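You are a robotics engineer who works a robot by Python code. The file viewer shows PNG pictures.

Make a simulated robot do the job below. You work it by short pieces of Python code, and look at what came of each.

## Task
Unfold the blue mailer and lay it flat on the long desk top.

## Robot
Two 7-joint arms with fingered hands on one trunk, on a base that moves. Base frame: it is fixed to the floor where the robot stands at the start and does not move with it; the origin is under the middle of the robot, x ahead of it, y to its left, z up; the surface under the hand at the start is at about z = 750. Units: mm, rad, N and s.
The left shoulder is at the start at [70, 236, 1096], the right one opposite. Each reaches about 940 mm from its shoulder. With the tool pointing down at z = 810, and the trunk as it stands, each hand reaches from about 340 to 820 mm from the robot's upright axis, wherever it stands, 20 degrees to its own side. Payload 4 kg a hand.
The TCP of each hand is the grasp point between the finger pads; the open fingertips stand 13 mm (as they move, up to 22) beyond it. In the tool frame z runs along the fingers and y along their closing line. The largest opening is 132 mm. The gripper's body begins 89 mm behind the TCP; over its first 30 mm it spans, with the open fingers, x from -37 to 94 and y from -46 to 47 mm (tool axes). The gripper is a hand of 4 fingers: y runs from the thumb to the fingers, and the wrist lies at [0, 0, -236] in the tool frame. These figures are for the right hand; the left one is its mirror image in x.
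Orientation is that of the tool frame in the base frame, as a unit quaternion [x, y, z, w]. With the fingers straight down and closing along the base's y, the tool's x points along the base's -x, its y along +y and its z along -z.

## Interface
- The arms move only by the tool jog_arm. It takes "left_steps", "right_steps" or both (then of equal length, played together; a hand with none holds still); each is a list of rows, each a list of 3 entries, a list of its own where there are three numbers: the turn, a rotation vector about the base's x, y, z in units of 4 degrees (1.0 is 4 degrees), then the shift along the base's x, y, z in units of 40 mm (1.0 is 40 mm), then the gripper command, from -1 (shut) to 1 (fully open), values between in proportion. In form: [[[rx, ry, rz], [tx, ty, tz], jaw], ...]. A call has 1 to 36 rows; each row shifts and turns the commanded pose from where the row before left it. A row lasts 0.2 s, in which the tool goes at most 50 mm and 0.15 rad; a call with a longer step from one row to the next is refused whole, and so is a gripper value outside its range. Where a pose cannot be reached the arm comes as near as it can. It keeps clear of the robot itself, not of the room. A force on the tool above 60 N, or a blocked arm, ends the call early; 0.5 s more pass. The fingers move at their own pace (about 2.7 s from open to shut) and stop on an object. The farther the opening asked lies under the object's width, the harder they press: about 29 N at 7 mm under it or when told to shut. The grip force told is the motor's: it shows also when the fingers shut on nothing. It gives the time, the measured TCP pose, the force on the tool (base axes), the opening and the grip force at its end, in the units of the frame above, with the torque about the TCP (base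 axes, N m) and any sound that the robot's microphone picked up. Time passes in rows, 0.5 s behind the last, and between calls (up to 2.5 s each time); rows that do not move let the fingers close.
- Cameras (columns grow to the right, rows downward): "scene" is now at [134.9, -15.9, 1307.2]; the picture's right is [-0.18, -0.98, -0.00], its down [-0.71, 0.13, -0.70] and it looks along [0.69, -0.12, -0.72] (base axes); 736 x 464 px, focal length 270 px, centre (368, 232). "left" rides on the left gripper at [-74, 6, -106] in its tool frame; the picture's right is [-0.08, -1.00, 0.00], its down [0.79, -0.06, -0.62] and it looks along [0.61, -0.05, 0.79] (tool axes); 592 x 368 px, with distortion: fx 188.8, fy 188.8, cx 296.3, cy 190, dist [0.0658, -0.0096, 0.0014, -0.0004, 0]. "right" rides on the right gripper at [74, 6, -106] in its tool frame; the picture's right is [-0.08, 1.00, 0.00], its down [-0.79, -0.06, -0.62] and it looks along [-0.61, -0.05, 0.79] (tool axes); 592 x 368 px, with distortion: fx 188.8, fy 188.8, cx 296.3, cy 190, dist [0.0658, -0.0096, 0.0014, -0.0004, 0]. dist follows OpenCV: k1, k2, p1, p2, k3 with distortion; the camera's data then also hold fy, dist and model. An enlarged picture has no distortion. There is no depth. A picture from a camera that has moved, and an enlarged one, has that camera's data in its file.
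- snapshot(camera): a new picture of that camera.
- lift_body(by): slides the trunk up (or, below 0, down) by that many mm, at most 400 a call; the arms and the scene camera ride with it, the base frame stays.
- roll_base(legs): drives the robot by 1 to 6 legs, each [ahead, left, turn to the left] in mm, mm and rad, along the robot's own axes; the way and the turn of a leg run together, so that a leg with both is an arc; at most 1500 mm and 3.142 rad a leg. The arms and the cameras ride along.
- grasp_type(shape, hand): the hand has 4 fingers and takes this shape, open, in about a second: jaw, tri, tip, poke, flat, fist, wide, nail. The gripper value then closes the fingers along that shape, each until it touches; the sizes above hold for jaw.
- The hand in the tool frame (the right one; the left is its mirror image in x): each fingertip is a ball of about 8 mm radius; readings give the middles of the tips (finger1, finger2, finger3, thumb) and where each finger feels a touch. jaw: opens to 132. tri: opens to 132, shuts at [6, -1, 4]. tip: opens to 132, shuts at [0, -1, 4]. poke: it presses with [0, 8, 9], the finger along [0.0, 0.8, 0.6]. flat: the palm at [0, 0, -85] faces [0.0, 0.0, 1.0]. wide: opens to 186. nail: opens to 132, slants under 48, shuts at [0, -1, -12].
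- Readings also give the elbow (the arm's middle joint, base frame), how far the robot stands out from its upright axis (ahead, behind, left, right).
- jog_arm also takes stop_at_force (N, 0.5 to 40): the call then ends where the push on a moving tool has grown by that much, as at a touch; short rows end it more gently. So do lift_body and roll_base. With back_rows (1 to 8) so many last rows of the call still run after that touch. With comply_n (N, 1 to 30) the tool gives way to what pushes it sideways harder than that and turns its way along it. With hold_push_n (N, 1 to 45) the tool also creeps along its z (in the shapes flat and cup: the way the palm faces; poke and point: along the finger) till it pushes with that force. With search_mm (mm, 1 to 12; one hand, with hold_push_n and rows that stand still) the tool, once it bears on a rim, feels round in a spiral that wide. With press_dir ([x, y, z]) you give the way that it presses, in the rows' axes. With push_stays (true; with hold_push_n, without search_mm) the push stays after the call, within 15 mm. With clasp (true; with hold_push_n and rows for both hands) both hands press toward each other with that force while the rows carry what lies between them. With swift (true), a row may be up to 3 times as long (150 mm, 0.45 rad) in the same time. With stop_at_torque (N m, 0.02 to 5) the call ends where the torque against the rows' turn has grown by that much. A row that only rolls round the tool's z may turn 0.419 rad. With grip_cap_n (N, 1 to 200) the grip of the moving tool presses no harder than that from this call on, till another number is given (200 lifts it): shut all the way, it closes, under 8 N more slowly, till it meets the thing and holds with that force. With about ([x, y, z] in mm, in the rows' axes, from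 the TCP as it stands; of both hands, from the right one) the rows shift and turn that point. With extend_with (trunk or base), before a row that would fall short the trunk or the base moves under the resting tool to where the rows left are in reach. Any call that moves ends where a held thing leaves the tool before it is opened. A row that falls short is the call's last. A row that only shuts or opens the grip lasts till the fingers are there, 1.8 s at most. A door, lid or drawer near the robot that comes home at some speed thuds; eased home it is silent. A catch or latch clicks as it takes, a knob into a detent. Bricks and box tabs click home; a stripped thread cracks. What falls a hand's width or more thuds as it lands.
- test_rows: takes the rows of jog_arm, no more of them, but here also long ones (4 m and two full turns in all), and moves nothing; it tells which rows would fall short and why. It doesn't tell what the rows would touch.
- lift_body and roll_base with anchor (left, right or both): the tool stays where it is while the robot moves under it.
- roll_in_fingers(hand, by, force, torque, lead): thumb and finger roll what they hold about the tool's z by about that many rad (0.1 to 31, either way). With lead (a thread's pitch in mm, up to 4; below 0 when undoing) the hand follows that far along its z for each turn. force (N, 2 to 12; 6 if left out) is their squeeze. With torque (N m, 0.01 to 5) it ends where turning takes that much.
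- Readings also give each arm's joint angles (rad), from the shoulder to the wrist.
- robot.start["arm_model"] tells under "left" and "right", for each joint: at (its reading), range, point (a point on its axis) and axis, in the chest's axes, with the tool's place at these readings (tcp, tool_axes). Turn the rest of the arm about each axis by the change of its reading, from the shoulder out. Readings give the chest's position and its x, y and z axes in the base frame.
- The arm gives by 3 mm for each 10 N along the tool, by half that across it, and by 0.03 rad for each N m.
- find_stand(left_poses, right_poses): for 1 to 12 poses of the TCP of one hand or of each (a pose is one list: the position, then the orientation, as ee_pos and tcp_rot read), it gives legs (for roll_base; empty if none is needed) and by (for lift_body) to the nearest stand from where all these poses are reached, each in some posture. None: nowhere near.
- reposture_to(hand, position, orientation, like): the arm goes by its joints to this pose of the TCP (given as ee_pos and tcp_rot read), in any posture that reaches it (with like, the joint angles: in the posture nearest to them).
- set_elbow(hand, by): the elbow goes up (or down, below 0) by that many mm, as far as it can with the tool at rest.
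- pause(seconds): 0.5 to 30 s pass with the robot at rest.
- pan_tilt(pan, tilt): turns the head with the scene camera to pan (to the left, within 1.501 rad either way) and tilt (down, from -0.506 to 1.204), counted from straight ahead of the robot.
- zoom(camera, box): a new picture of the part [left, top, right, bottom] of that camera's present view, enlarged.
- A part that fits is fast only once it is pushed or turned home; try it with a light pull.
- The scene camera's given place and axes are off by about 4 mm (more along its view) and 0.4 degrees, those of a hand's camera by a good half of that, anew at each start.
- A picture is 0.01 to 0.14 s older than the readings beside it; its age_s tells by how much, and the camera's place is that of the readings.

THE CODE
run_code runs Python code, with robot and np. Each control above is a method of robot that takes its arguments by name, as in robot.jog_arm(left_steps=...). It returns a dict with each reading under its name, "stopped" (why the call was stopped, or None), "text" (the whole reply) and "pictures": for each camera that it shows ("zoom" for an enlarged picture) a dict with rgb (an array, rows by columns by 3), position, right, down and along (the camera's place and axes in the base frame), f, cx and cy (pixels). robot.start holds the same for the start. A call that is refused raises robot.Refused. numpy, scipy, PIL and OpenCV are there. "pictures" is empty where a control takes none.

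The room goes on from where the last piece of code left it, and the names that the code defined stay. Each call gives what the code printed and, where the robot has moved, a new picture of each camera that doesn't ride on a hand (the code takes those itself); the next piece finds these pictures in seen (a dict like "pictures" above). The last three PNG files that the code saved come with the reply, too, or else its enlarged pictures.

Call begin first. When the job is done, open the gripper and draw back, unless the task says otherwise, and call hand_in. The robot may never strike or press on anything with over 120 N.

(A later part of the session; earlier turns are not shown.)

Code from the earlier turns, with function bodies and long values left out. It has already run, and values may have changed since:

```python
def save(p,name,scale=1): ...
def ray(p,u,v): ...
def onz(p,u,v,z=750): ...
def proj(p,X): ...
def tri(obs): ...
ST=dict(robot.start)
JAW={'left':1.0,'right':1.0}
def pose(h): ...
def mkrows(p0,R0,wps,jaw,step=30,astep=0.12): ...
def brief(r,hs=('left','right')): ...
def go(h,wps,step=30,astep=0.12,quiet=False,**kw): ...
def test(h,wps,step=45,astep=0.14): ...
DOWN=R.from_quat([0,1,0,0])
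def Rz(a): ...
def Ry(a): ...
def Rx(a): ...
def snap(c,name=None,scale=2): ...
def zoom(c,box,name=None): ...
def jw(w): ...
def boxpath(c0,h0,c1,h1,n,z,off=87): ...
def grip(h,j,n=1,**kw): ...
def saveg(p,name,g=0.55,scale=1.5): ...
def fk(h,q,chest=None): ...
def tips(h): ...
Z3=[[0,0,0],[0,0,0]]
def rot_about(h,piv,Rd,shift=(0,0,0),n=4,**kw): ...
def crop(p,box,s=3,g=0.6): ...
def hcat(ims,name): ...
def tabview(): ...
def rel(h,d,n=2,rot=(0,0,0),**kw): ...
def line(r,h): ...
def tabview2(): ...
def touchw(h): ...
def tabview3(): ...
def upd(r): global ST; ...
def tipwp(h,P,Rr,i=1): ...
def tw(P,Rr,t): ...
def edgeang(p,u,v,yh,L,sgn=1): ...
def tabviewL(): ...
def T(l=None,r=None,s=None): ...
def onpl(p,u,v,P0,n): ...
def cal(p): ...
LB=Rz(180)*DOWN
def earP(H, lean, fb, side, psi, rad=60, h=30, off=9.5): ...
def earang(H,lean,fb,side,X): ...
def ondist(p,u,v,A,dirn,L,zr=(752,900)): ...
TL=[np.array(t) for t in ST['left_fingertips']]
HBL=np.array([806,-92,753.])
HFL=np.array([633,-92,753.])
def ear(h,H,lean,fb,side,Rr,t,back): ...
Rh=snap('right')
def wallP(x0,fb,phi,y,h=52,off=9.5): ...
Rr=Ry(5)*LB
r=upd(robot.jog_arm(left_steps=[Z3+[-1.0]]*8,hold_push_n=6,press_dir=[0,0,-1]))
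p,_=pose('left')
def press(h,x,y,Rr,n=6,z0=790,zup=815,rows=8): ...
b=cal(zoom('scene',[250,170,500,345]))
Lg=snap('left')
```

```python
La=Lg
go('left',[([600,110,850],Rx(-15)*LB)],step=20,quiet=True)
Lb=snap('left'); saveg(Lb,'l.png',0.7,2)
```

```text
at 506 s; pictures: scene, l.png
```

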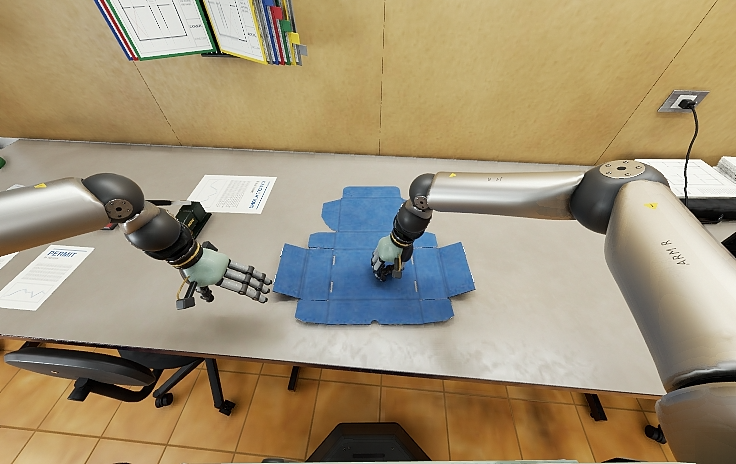

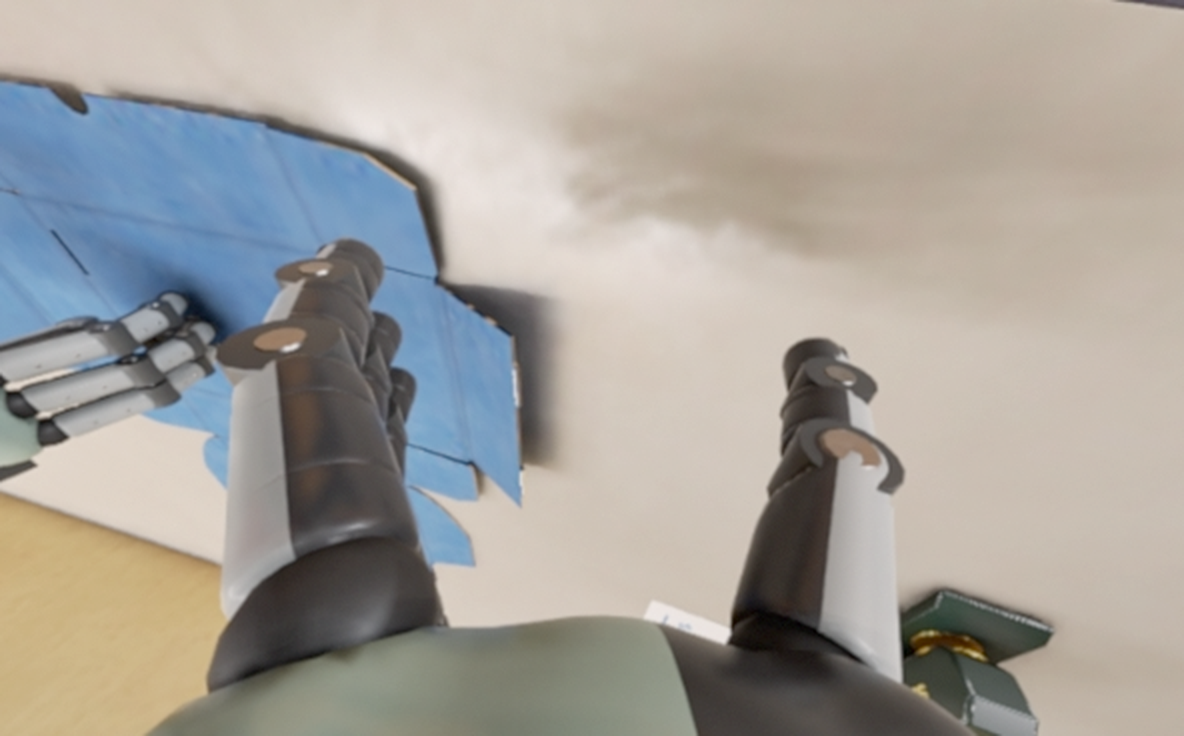

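```python
def T2(a,b_): return tri([(La,a[0]/2,a[1]/2),(Lb,b_[0]/2,b_[1]/2)])
print('front corner',T2((494,154),(266,124)))
print('ear chamfer',T2((607,179),(367,156)),'ear tip',T2((647,208),(414,190)))
print('ridge front',T2((628,294),(438,281)),'ridge back',T2((607,467),(472,462)))
print('inner corners',T2((741,337),(510,337)),T2((682,499),(521,506)))
print('back ear tip',T2((602,503),(477,501)),'dust',T2((570,573),(473,565)))
print('slot',T2((143,333),(87,274)))
def Rprop(yaw,pitch=25): return Rz(yaw)*Ry(-pitch)*Rz(-90)*DOWN
for yaw in (0,20,35,45):
    Rp=Rprop(yaw)
    print(yaw); test('right',[([712,-245,850],None),([600,-100,850],Rp),([600,20,800],None),([645,10,765],None)])
```

```text
front corner (array([559.4, -92. , 759.4]), [0.4, 0.4])
ear chamfer (array([565.3, -34.6, 762.2]), [0.6, 0.6]) ear tip (array([577.4, -11.8, 762.2]), [0.7, 0.7])
ridge front (array([630.8, -14.1, 754.5]), [0.6, 0.6]) ridge back (array([799.4, -10.8, 758.7]), [0.8, 0.8])
inner corners (array([636.2,  50.4, 790.7]), [0.8, 0.8]) (array([793. ,  50.4, 791.8]), [0.2, 0.2])
back ear tip (array([852.3, -10.4, 761.4]), [1.7, 1.7]) dust (array([1003.7,  -36. ,  756.1]), [0.1, 0.1])
slot (array([ 688.9, -332.9,  751.4]), [0.5, 0.5])
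0
19 right hand would fall short: row 12, 13, 14 (row 12: joint 5, 7 at its end (1 is at the shoulder); short by 4.0 mm and 0.035 rad; the last pose is in reach with the trunk moved by -50.0 mm; with extend_with the robot looks for a place from which the rows are in reach)
right fingertips at the last pose, as now bent (base frame): [[644.0, 33.0, 755.0], [653.0, 10.0, 756.0], [644.0, -13.0, 755.0], [641.0, 10.0, 756.0]]
20
16 every row is in reach
right fingertips at the last pose, as now bent (base frame): [[636.0, 31.0, 755.0], [652.0, 13.0, 756.0], [651.0, -12.0, 755.0], [641.0, 9.0, 756.0]]
35
14 every row is in reach
right fingertips at the last pose, as now bent (base frame): [[630.0, 28.0, 755.0], [651.0, 15.0, 756.0], [656.0, -9.0, 755.0], [641.0, 8.0, 756.0]]
45
13 every row is in reach
right fingertips at the last pose, as now bent (base frame): [[627.0, 26.0, 755.0], [649.0, 17.0, 756.0], [659.0, -6.0, 755.0], [641.0, 8.0, 756.0]]
at 506 s; pictures: scene
```

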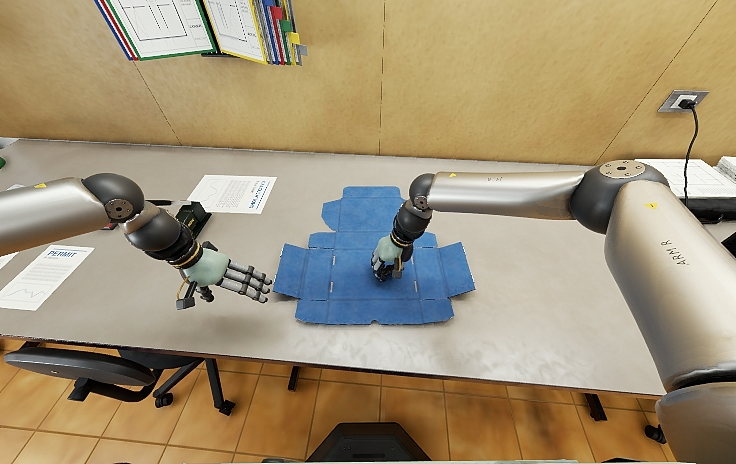

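```python
go('left',[([700,170,900],LB,-1)],step=20,quiet=True)
r=rel('right',[0,0,50],n=4)
go('right',[([660,-245,860],None)],step=20,quiet=True)
r=upd(robot.grasp_type(shape='poke',hand='right')); print(ST['right_fingertips'])
TH=np.array(ST['right_fingertips'][3])
Rp=Rx(15)*Rprop(15,28)
test('right',[([580,-100,850],Rp),tw([600,22,800],Rp,TH),tw([612,24,764],Rp,TH),tw([645,24,763],Rp,TH)])
go('right',[([580,-100,850],Rp),tw([595,22,810],Rp,TH),tw([608,24,768],Rp,TH)],step=18,astep=0.1)
print(tips('right'),ST['right_joint angles'])
Rf=snap('right'); saveg(Rf,'r.png',0.7,2)
b=cal(zoom('scene',[235,230,355,340])); saveg(b,'z.png',0.8,1.4)
```

```text
[[22.8, 9.4, -31.7], [0.2, 9.0, -32.8], [-23.9, 10.7, -32.2], [0.7, 5.3, 2.8]]
15 every row is in reach
right fingertips at the last pose, as now bent (base frame): [[627.0, 33.0, 799.0], [632.0, 12.0, 793.0], [639.0, -10.0, 788.0], [644.0, 23.0, 762.0]]
t=518.6 stopped=None
  right pos [602.6  22.8 765.9] F [0.1 0.3 0.2] M [0.01, -0.03, 0.0] w 0.0 g 0.1
  right joints allow a turn about the tool's z of: [2.269, -6.283]
[[591.4  34.8 804.6]
 [598.   12.3 798.6]
 [603.3  -8.4 792.8]
 [603.8  24.5 763.3]] [1.025, -0.058, -1.599, 1.552, -0.949, -0.969, 2.541]
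at 519 s; pictures: scene, r.png, z.png
```

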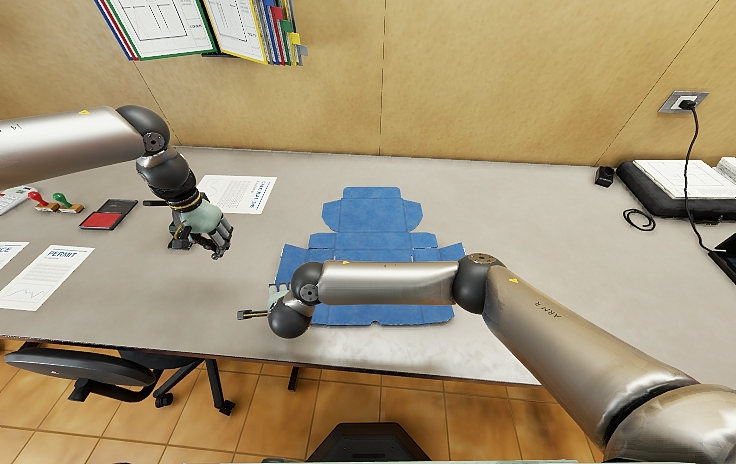

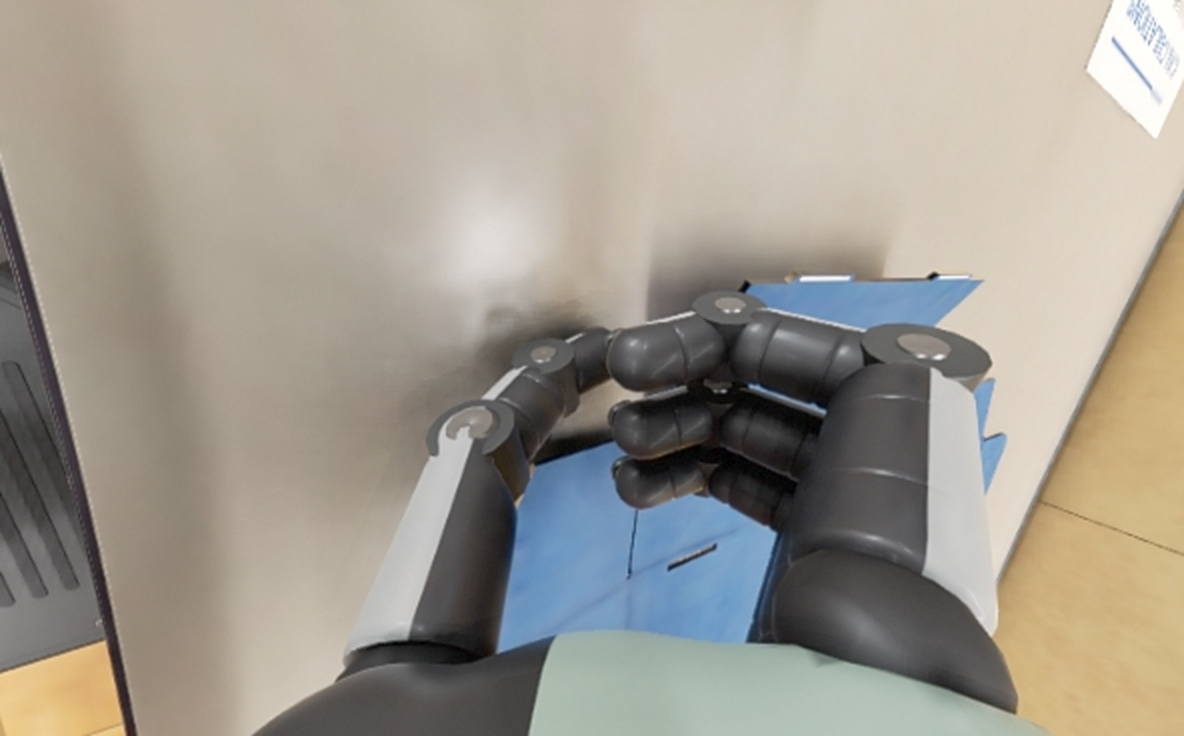

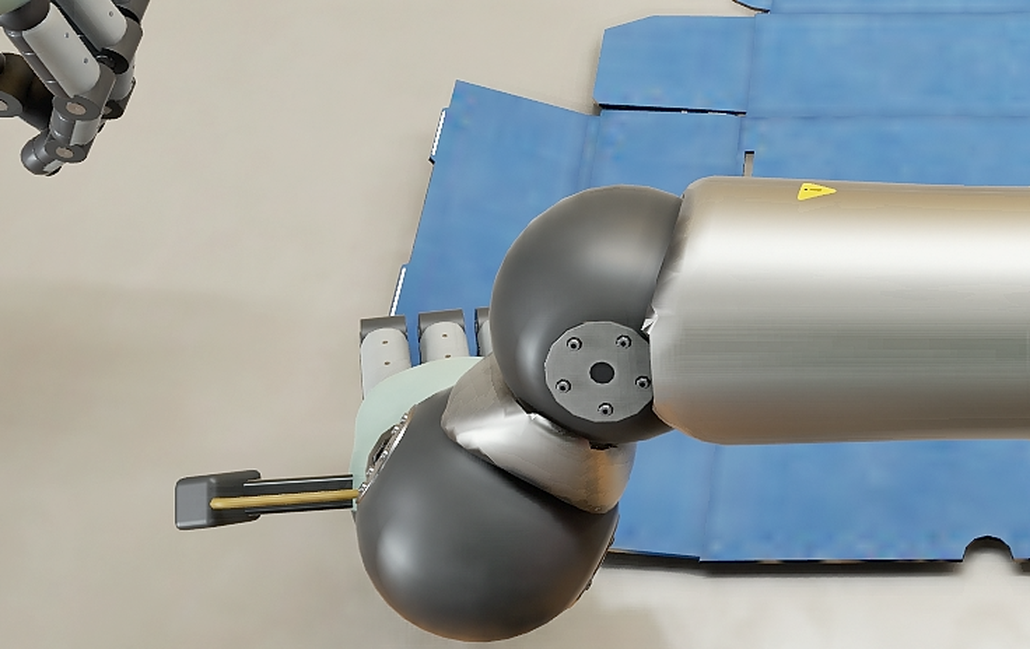

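```python
go('left',[([760,130,880],Rx(-10)*Rz(90)*DOWN),([765,110,830],Rx(-10)*DOWN)],step=20,astep=0.12,quiet=True)
TL=[np.array(t) for t in ST['left_fingertips']]
Lf=snap('left'); saveg(Lf,'l.png',0.7,2)
r=go('right',[tw([630,25,763],Rp,TH),tw([650,25,763],Rp,TH)],step=4,stop_at_force=3); print(tips('right'))
Lg=snap('left'); saveg(Lg,'l2.png',0.7,2)
Rf=snap('right'); saveg(Rf,'r.png',0.7,2)
```

```text
t=527.1 stopped=None
  right pos [644.3  21.9 762.7] F [-0.6 -0.2  0.3] M [0.01, 0.0, -0.01] w 0.0 g 0.0
  right_touch: [None, None, None, [-5.5, -4.9, 10.4]]
  right joints allow a turn about the tool's z of: [1.92, -6.283]
[[632.9  33.7 801.4]
 [639.3  11.2 795.3]
 [644.5  -9.5 789.4]
 [645.6  23.6 760.1]]
at 527 s; pictures: scene, l.png, l2.png, r.png
```

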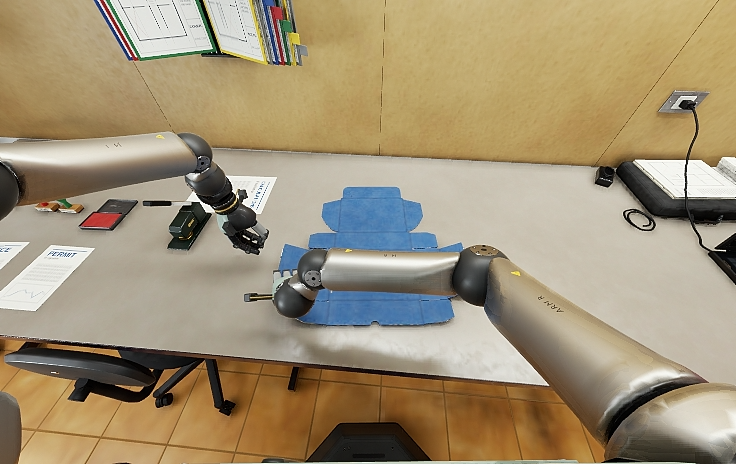

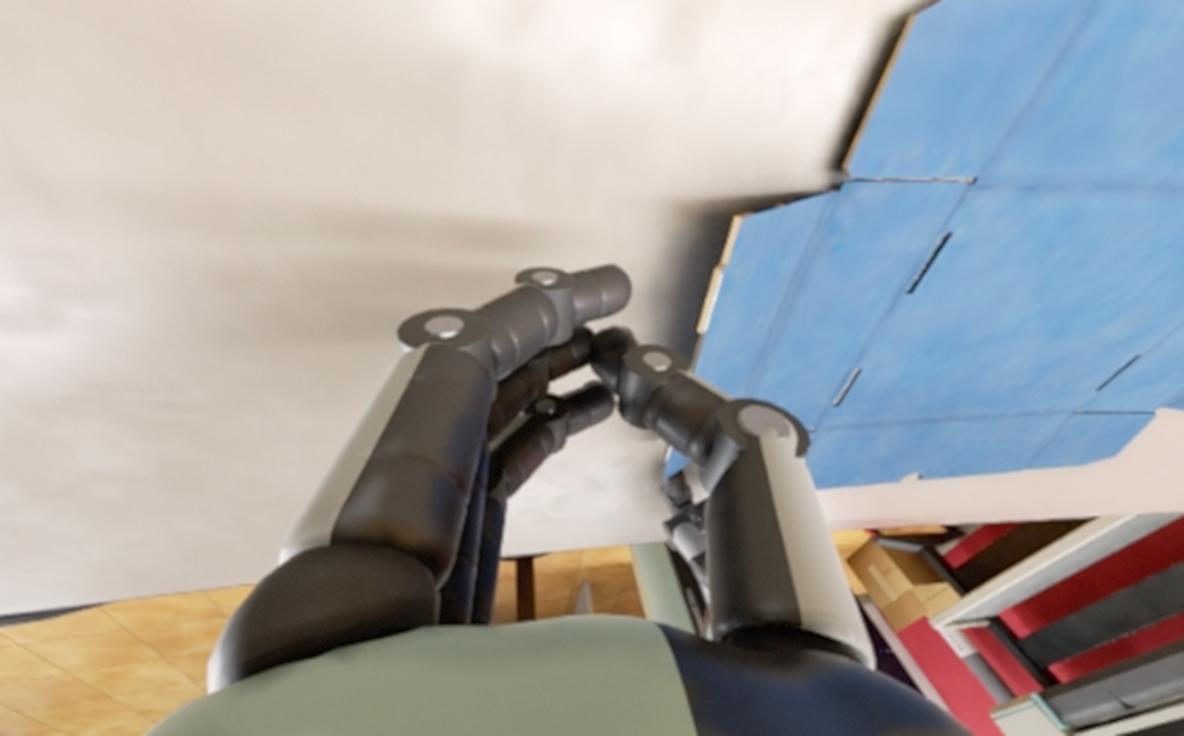

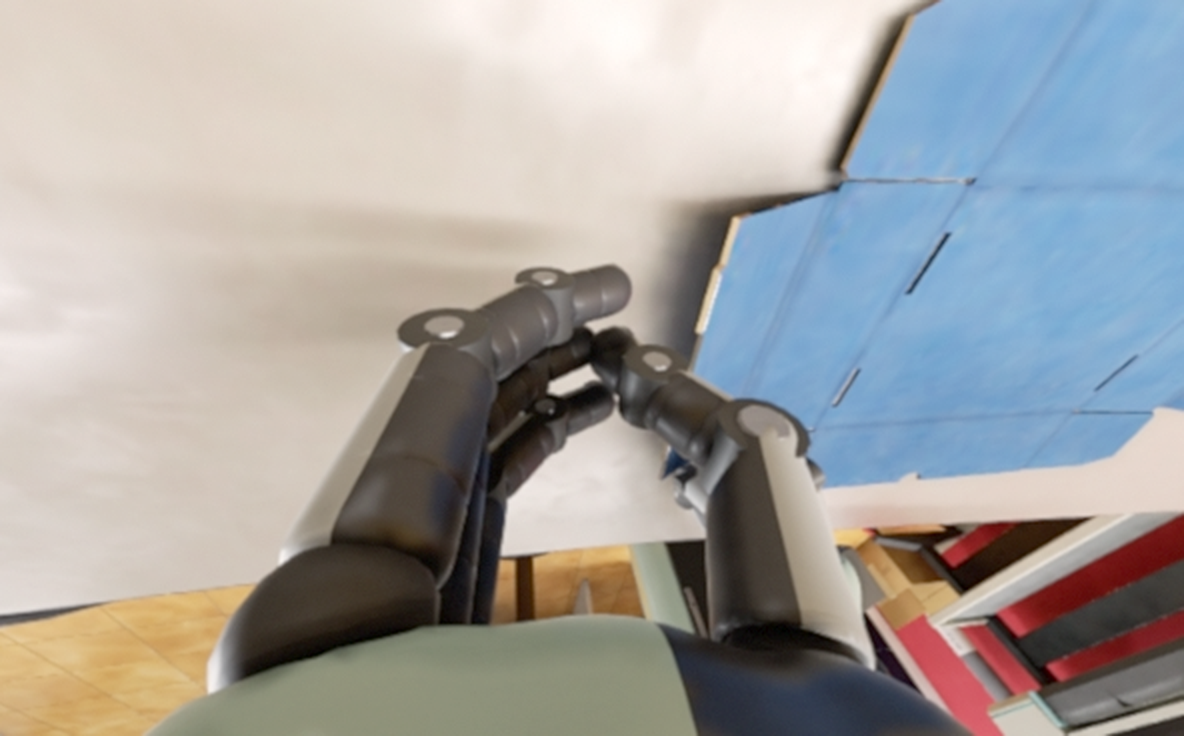

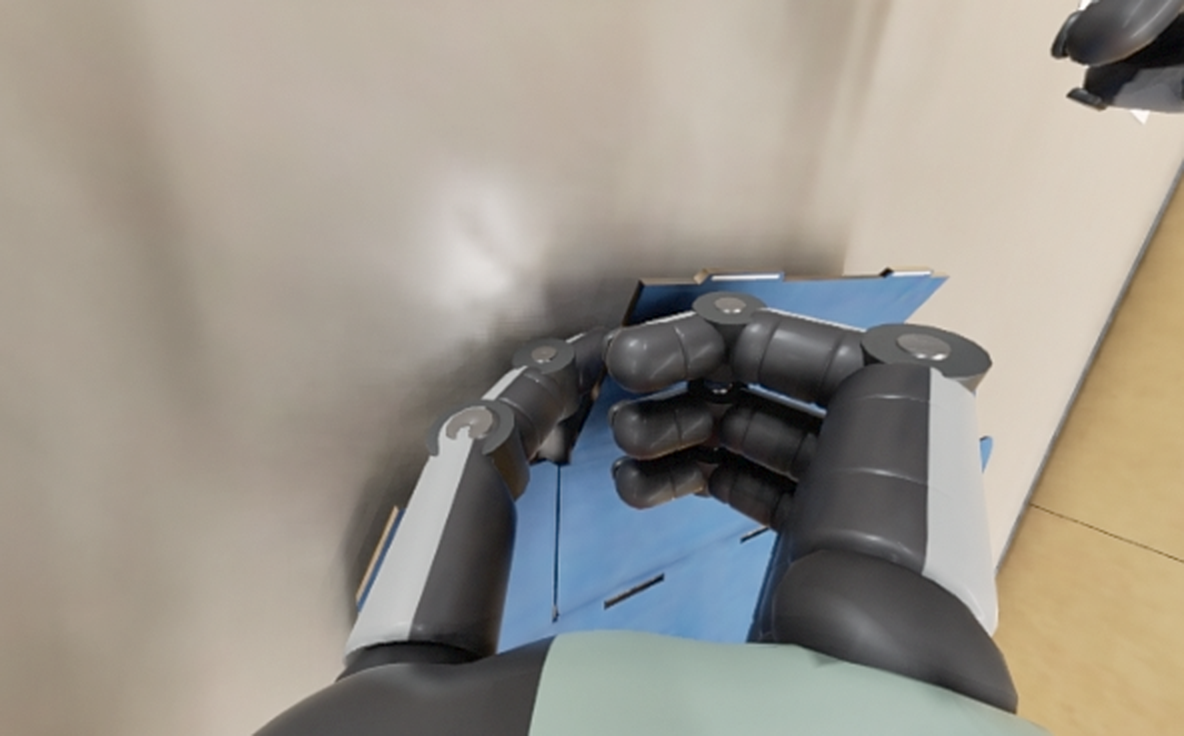

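```python
grip('left',jw(25),3); TL=[np.array(t) for t in ST['left_fingertips']]
r=go('right',[tw([656,21,765],Rp,TH)],step=3,quiet=True); print(tips('right')[3],touchw('right'))
Rl=Rx(-28)*DOWN
go('left',[tw([755,42,820],Rl,TL[1]),tw([755,42,797],Rl,TL[1])],step=6,stop_at_force=4); print(tips('left'))
def mf(t=0.8):
    r=upd(robot.pause(seconds=t)); return np.array(r['left_mean force']),np.array(r['right_mean force'])
ims=[]
for k in range(4):
    rot_about('right',tips('right')[3],Rx(-3.5),n=1,quiet=True)
    r=rel('left',[0,1.5,-6],n=2); print(k,mf(),tips('left')[1],touchw('left'),touchw('right'))
    ims.append(crop(snap('right'),(230,100,520,340),1.6,0.7))
hcat(ims,'r.png')
Lg=snap('left'); saveg(Lg,'l2.png',0.7,2)
```

```text
t=529.4 stopped=None
  left pos [763.5 110.  831.5] F [-0.2 -0.5  0.5] M [-0.01, -0.03, 0.01] w 25.9 g 0.0
  left_mean force: [0.22, -0.08, -0.15]
  right_mean force: [-0.09, 0.08, 0.55]
  right_touch: [None, None, None, [-5.5, -3.7, 11.1]]
  left joints allow a turn about the tool's z of: [0.698, -5.76]
[650.6  22.5 759.9] []
t=535.2 stopped=None
  left pos [754.5  25.5 810.8] F [0.1 0.5 0.6] M [0.02, -0.02, -0.02] w 25.9 g 0.0
  right_touch: [None, None, None, [-4.2, -9.0, -13.4]]
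  left joints allow a turn about the tool's z of: [0.873, -5.76]
[[777.4  41.7 796.5]
 [754.7  41.2 797.1]
 [731.7  40.3 797.1]
 [754.5   4.7 818.5]]
0 (array([-0.1, -0.2,  0.6]), array([-0.4, -0.1, -0.2])) [754.8  42.6 789.4] [None, None, [732.9, 52.5, 784.3], None] [None, None, None, [638.1, 12.2, 771.2]]
1 (array([-0.1,  0. ,  0.2]), array([-0.1,  0.2, -0.8])) [755.6  44.  784.1] [None, None, [727.9, 47.1, 777.7], None] [None, None, None, [638.2, 13.2, 770.5]]
2 (array([-0.1, -0.2,  1. ]), array([ 0.2,  0.5, -0.6])) [754.9  44.5 778. ] [None, None, [727.0, 48.2, 771.2], None] [None, None, None, [638.5, 15.1, 771.5]]
3 (array([ 0. , -0. ,  1.1]), array([ 0.1, -0.2, -0.7])) [755.4  47.3 770.8] [None, None, [728.9, 42.8, 764.1], None] [None, None, None, [641.5, 16.0, 770.8]]
at 544 s; pictures: scene, r.png, l2.png
```

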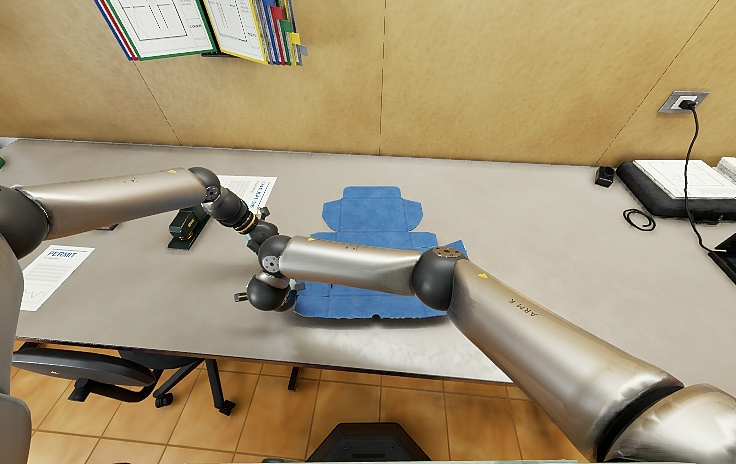

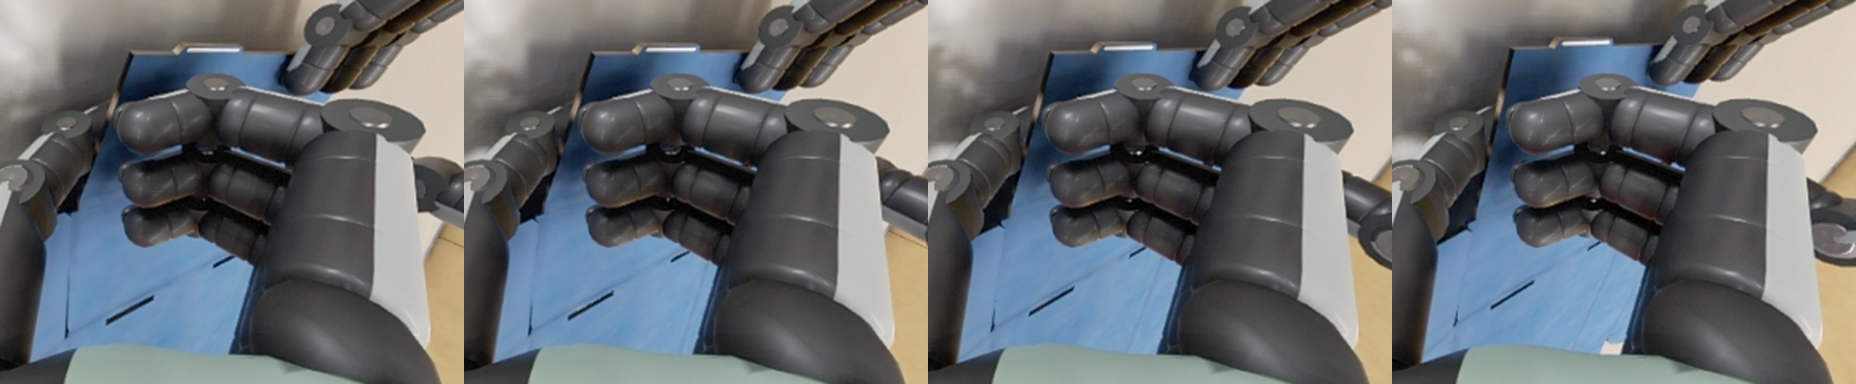

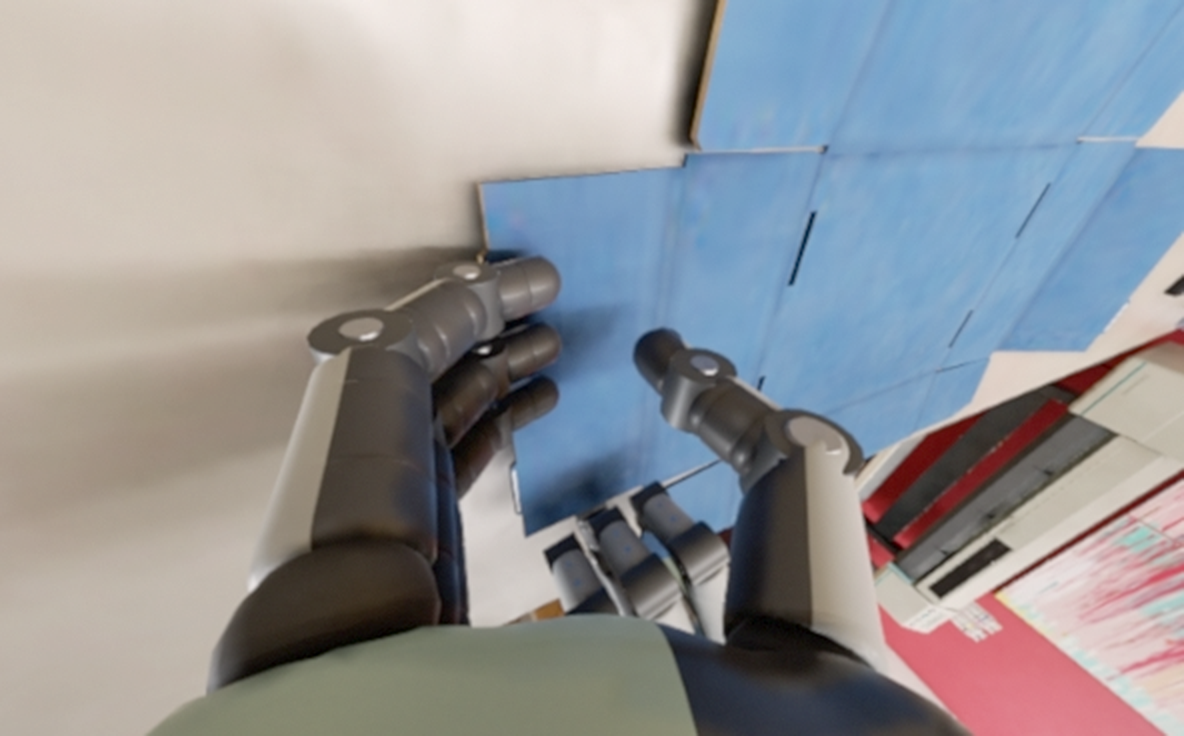

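```python
r=rel('left',[0,0,45],n=8)
go('left',[([755,120,880],Rx(-10)*DOWN)],step=15,quiet=True)
p,Rr=pose('right'); print(tips('right')[3],touchw('right'))
rot_about('right',tips('right')[3],Rx(12),n=3,quiet=True)
r=rel('right',[0,4,0],n=2); r=rel('right',[-45,0,1],n=10); print(tips('right')[3])
p,Rr=pose('right'); go('right',[(p+[-10,0,70],None),([600,-200,870],Rprop(30,15)),([680,-260,870],Rx(15)*DOWN)],step=20,quiet=True)
r=upd(robot.grasp_type(shape='jaw',hand='right')); grip('right',-1,10,grip_cap_n=10)
go('left',[([700,150,890],Rx(-10)*Rz(90)*DOWN,1.0),([600,110,850],Rx(-15)*LB)],step=20,quiet=True)
Lb=snap('left'); saveg(Lb,'l.png',0.7,2)
b=cal(zoom('scene',[250,170,500,345])); saveg(b,'z.png',0.8,1.6)
```

```text
[650.9  19.6 761.7] []
[605.8  24.9 762.8]
t=565.2 stopped=None
  right pos [ 680.4 -261.3  870. ] F [ 0.3  1.4 -0.1] M [0.0, 0.0, -0.02] w 0.1 g 10.0
  left_mean force: [-0.04, 0.13, 0.02]
  right_mean force: [-0.01, -0.03, 0.0]
  right joints allow a turn about the tool's z of: [1.92, -4.538]
at 571 s; pictures: scene, l.png, z.png
```

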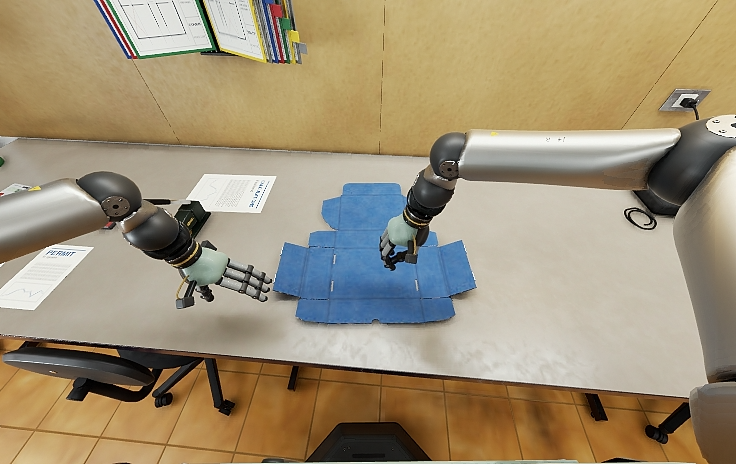

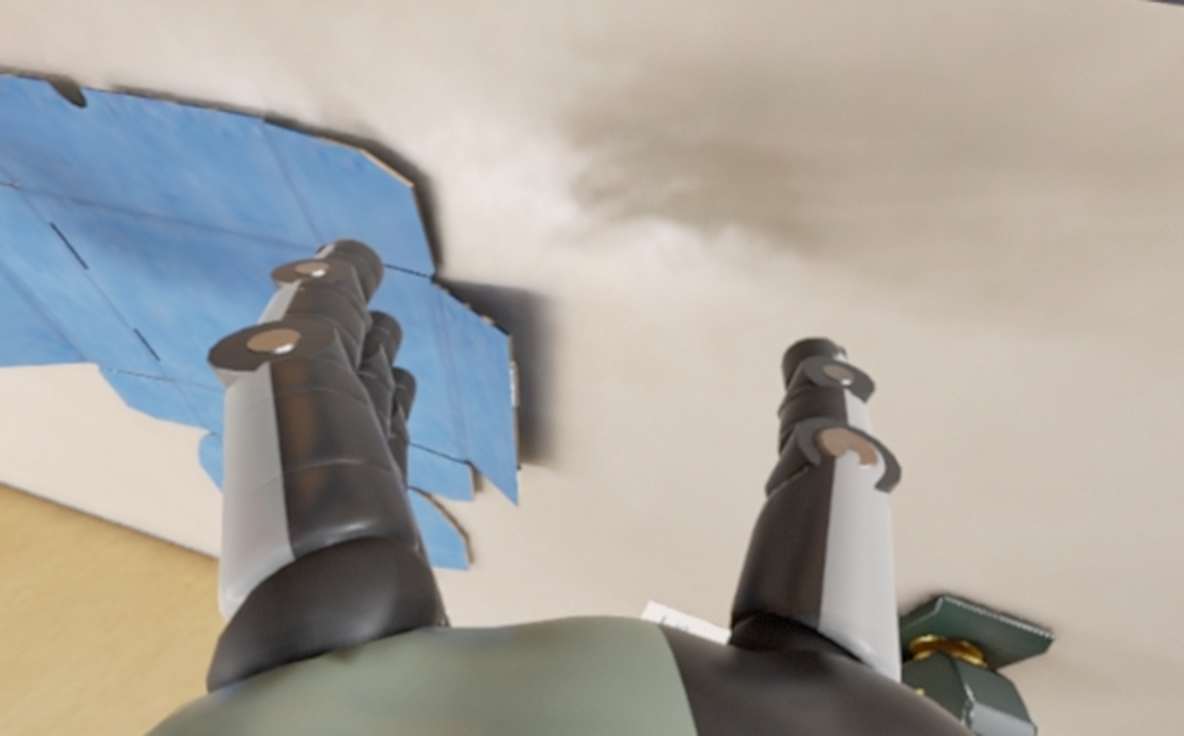

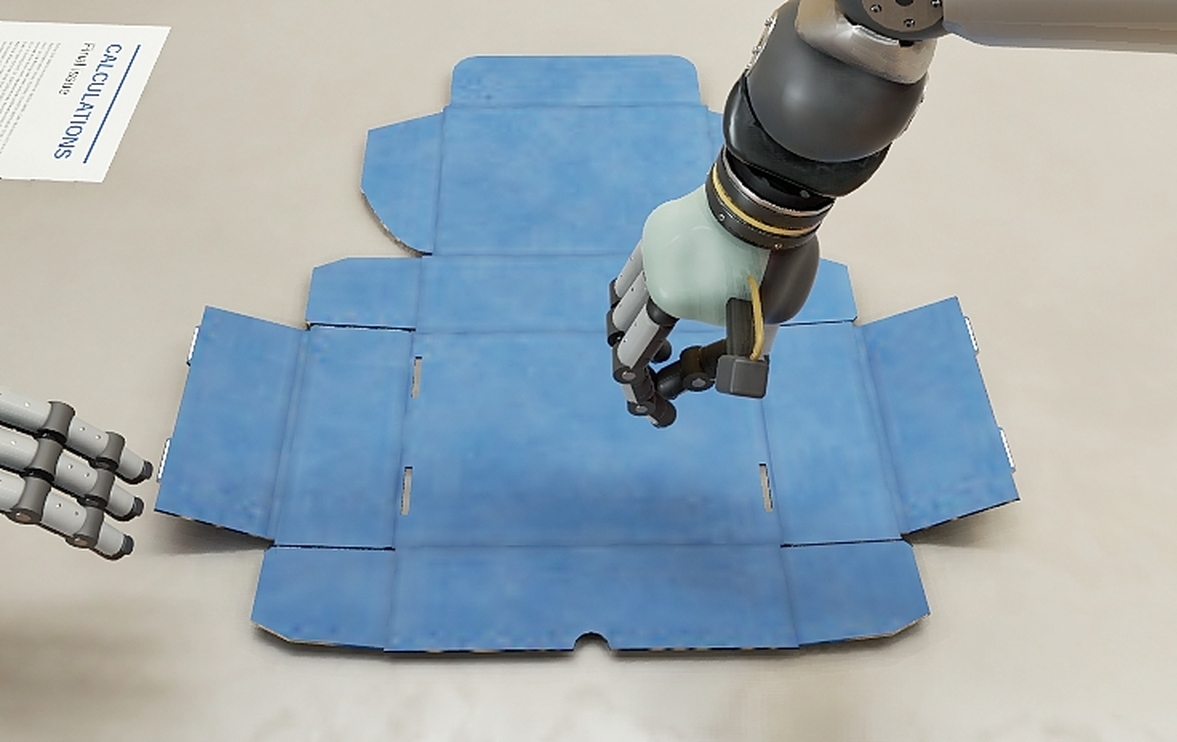

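```python
print(onz(Lb,507/2,335/2,790.7),onz(Lb,435/2,277/2,754.5))
go('right',[([712,-200,800],Rx(15)*DOWN)],step=20,quiet=True)
go('right',[([712,-200,768],None)],step=5,stop_at_force=5,quiet=True)
r=upd(robot.jog_arm(right_steps=[Z3+[-1.0]]*7,hold_push_n=14,press_dir=[0,0,-1],push_stays=True)); line(r,'right')
r=upd(robot.grasp_type(shape='poke',hand='left')); print(ST['left_fingertips']); JAW['left']=-1
TH=np.array(ST['left_fingertips'][3])
for yaw in(0,-15):
    Rp=Rx(12)*Rprop(yaw,26); Rq=Rx(-42)*Rprop(yaw,26)
    test('left',[([580,60,850],Rp),tw([606,24,766],Rp,TH),tw([652,22,763],Rp,TH),tw([652,8,785],Rq,TH)])
```

```text
[638.5  48.1 790.7] [632.1 -17.2 754.5]
right [ 711.8 -200.3  765.5] F [-3.7 -4.4 14.4] M [-0.03, 0.01, -0.01] w 0.1 st  []
[[-23.4, 10.1, -30.8], [0.2, 9.8, -28.6], [23.1, 9.0, -29.8], [0.4, 3.2, 4.3]]
24 left hand would fall short: row 12 (row 12: joint 5, 7 at its end (1 is at the shoulder); short by 4.0 mm and 0.07 rad; another posture of the arm reaches the last pose; with extend_with the robot looks for a place from which the rows are in reach)
left fingertips at the last pose, as now bent (base frame): [[644.0, 15.0, 826.0], [645.0, 30.0, 809.0], [644.0, 48.0, 794.0], [653.0, 9.0, 785.0]]
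22 every row is in reach
left fingertips at the last pose, as now bent (base frame): [[639.0, 16.0, 824.0], [645.0, 32.0, 808.0], [650.0, 49.0, 794.0], [653.0, 8.0, 785.0]]
at 578 s; pictures: scene
```

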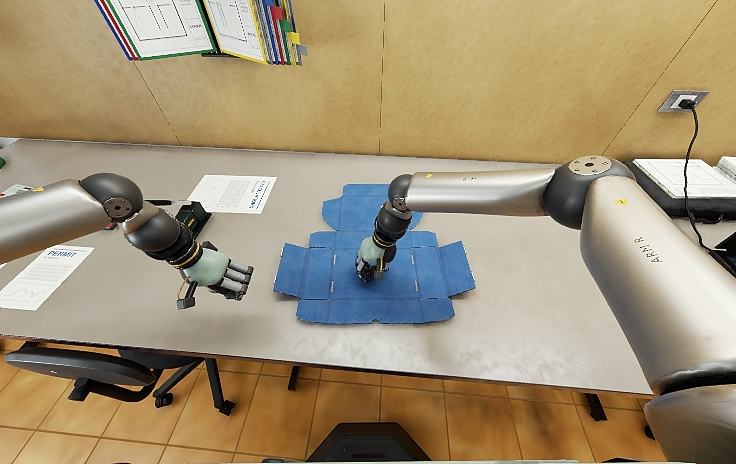

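```python
def RF(roll): return Rx(roll)*Rprop(-15,26)
go('left',[([580,60,850],RF(12)),tw([600,30,800],RF(12),TH),tw([608,26,768],RF(12),TH)],step=18,astep=0.1,quiet=True); print(tips('left')[3],ST['left_joint angles'],ST['left_elbow'])
r=go('left',[tw([630,24,764],RF(12),TH),tw([654,22,764],RF(12),TH)],step=4,stop_at_force=4,quiet=True); line(r,'left'); print(tips('left')[3],touchw('left'))
ims=[]
def forkstep(h,P,Rr):
    r=go(h,[tw(P,Rr,TH)],step=4,astep=0.05,stop_at_force=6,quiet=True); r2=upd(robot.pause(seconds=0.8))
    print(P,r['stopped'],'F',np.array(r2[h+'_mean force']),'M',r2[h+'_moment'],tips(h)[3],touchw(h))
    return r
for P,ro in(([654,8,765],4),([654,1,771],-12),([654,-3,778],-26),([654,-4,778],-34)):
    r=forkstep('left',P,RF(ro))
    ims.append(crop(zoom('scene',[255,235,345,320]),(130,0,620,464),0.95,0.8))
    if r['stopped']: break
hcat(ims,'z.png')
Rf=snap('right'); saveg(Rf,'r.png',0.7,2)
Lf=snap('left'); saveg(Lf,'l.png',0.7,2)
```

```text
[605.6  27.3 767.4] [1.442, 0.829, -2.018, 2.192, -1.11, -0.826, 2.532] [472.0, 271.5, 1170.9]
left [649.6  22.3 764.6] F [0.6 1.  0.9] M [-0.01, 0.02, -0.01] w 0.0 st  []
[651.5  22.6 760.4] []
[654, 8, 765] None F [ 0.1 -0.2 -0.1] M [0.03, 0.01, 0.0] [651.2   8.8 764.4] []
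[654, 1, 771] None F [-1.   1.7 -0.5] M [0.03, 0.0, -0.01] [649.4   1.6 769.4] [None, None, [644.7, 37.5, 792.7], [641.3, 2.4, 779.5]]
[654, -3, 778] None F [-1.7  0.1 -1.4] M [0.09, 0.02, 0.05] [651.   -4.  776.1] [None, None, [646.1, 37.4, 790.4], [641.8, -0.9, 784.7]]
[654, -4, 778] None F [ 0.8 -2.8 -2.5] M [0.12, -0.03, 0.01] [650.6  -4.8 776.3] [None, None, [646.4, 38.6, 786.6], [642.8, -1.2, 784.4]]
at 595 s; pictures: scene, z.png, r.png, l.png
```

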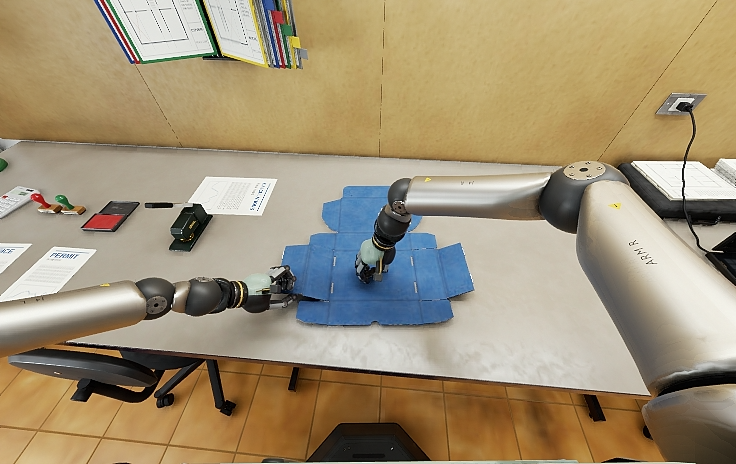

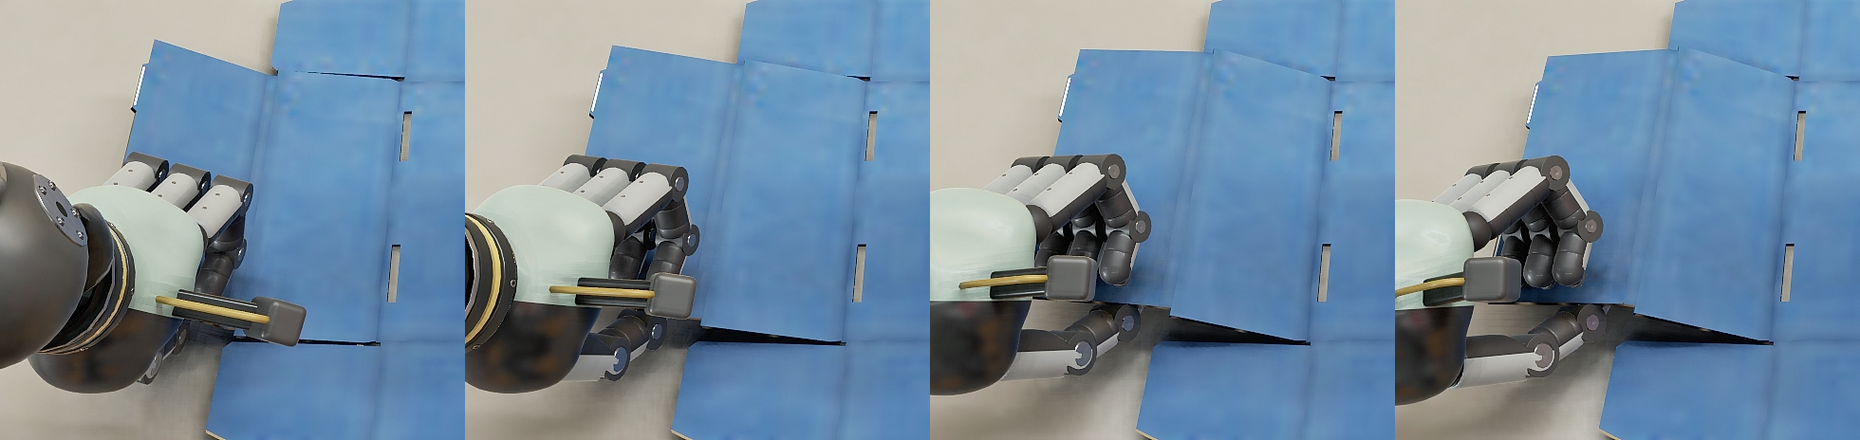

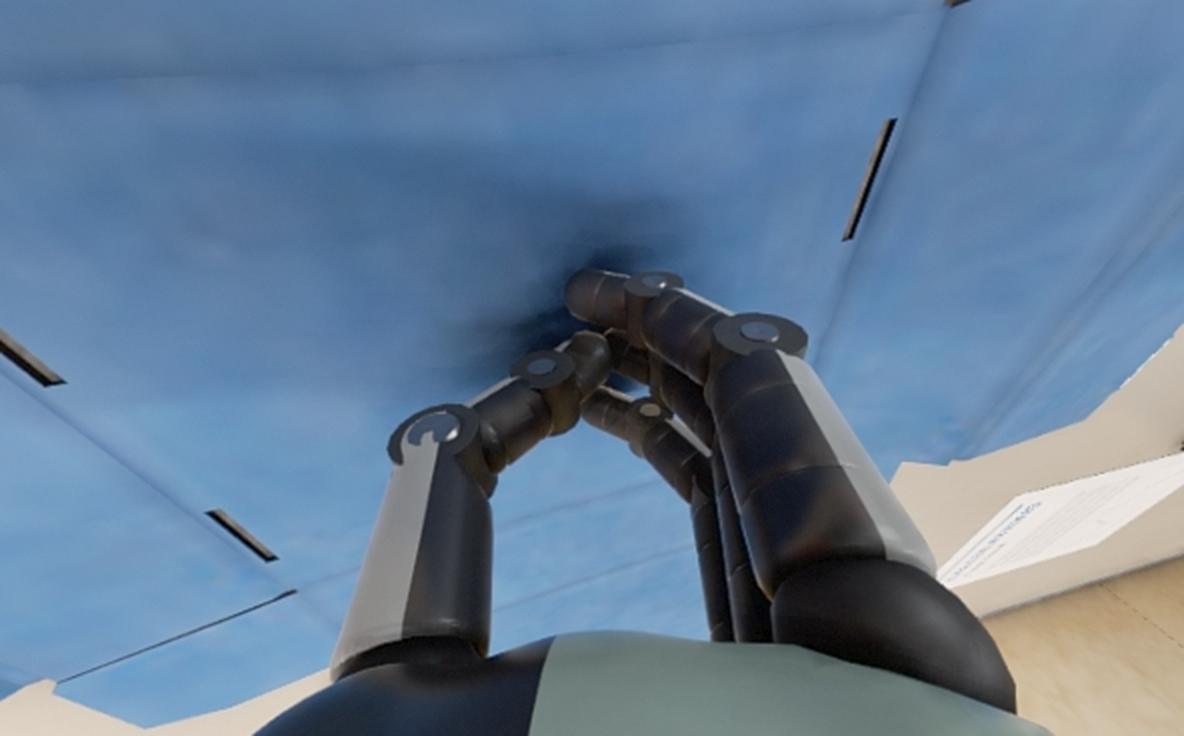

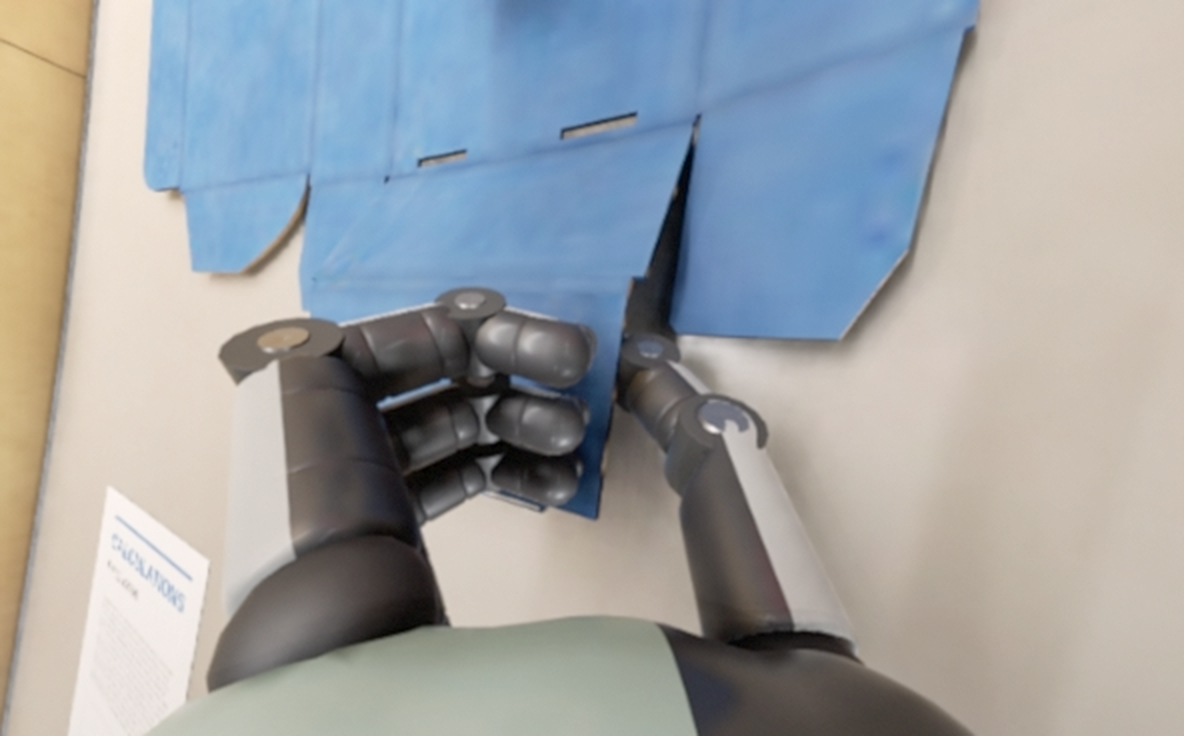

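```python
ims=[]
for P,ro in(([654,-2,776],-15),([654,4,768],2),([654,20,763],8)):
    r=forkstep('left',P,RF(ro))
    ims.append(crop(zoom('scene',[255,235,345,320]),(130,0,620,464),1.2,0.8))
hcat(ims,'z.png')
Lf=snap('left'); saveg(Lf,'l.png',0.7,2)
```

```text
[654, -2, 776] None F [ 0.5 -0.1 -0.3] M [0.02, 0.03, 0.0] [651.8  -1.3 774.6] [None, None, None, [640.8, 0.1, 783.9]]
[654, 4, 768] None F [-0.1  0.3 -0.5] M [0.0, -0.01, -0.01] [649.7   3.8 766.8] []
[654, 20, 763] None F [-0.2  0.1 -0.1] M [0.01, 0.0, 0.03] [652.   20.7 762.3] []
at 603 s; pictures: scene, z.png, l.png
```

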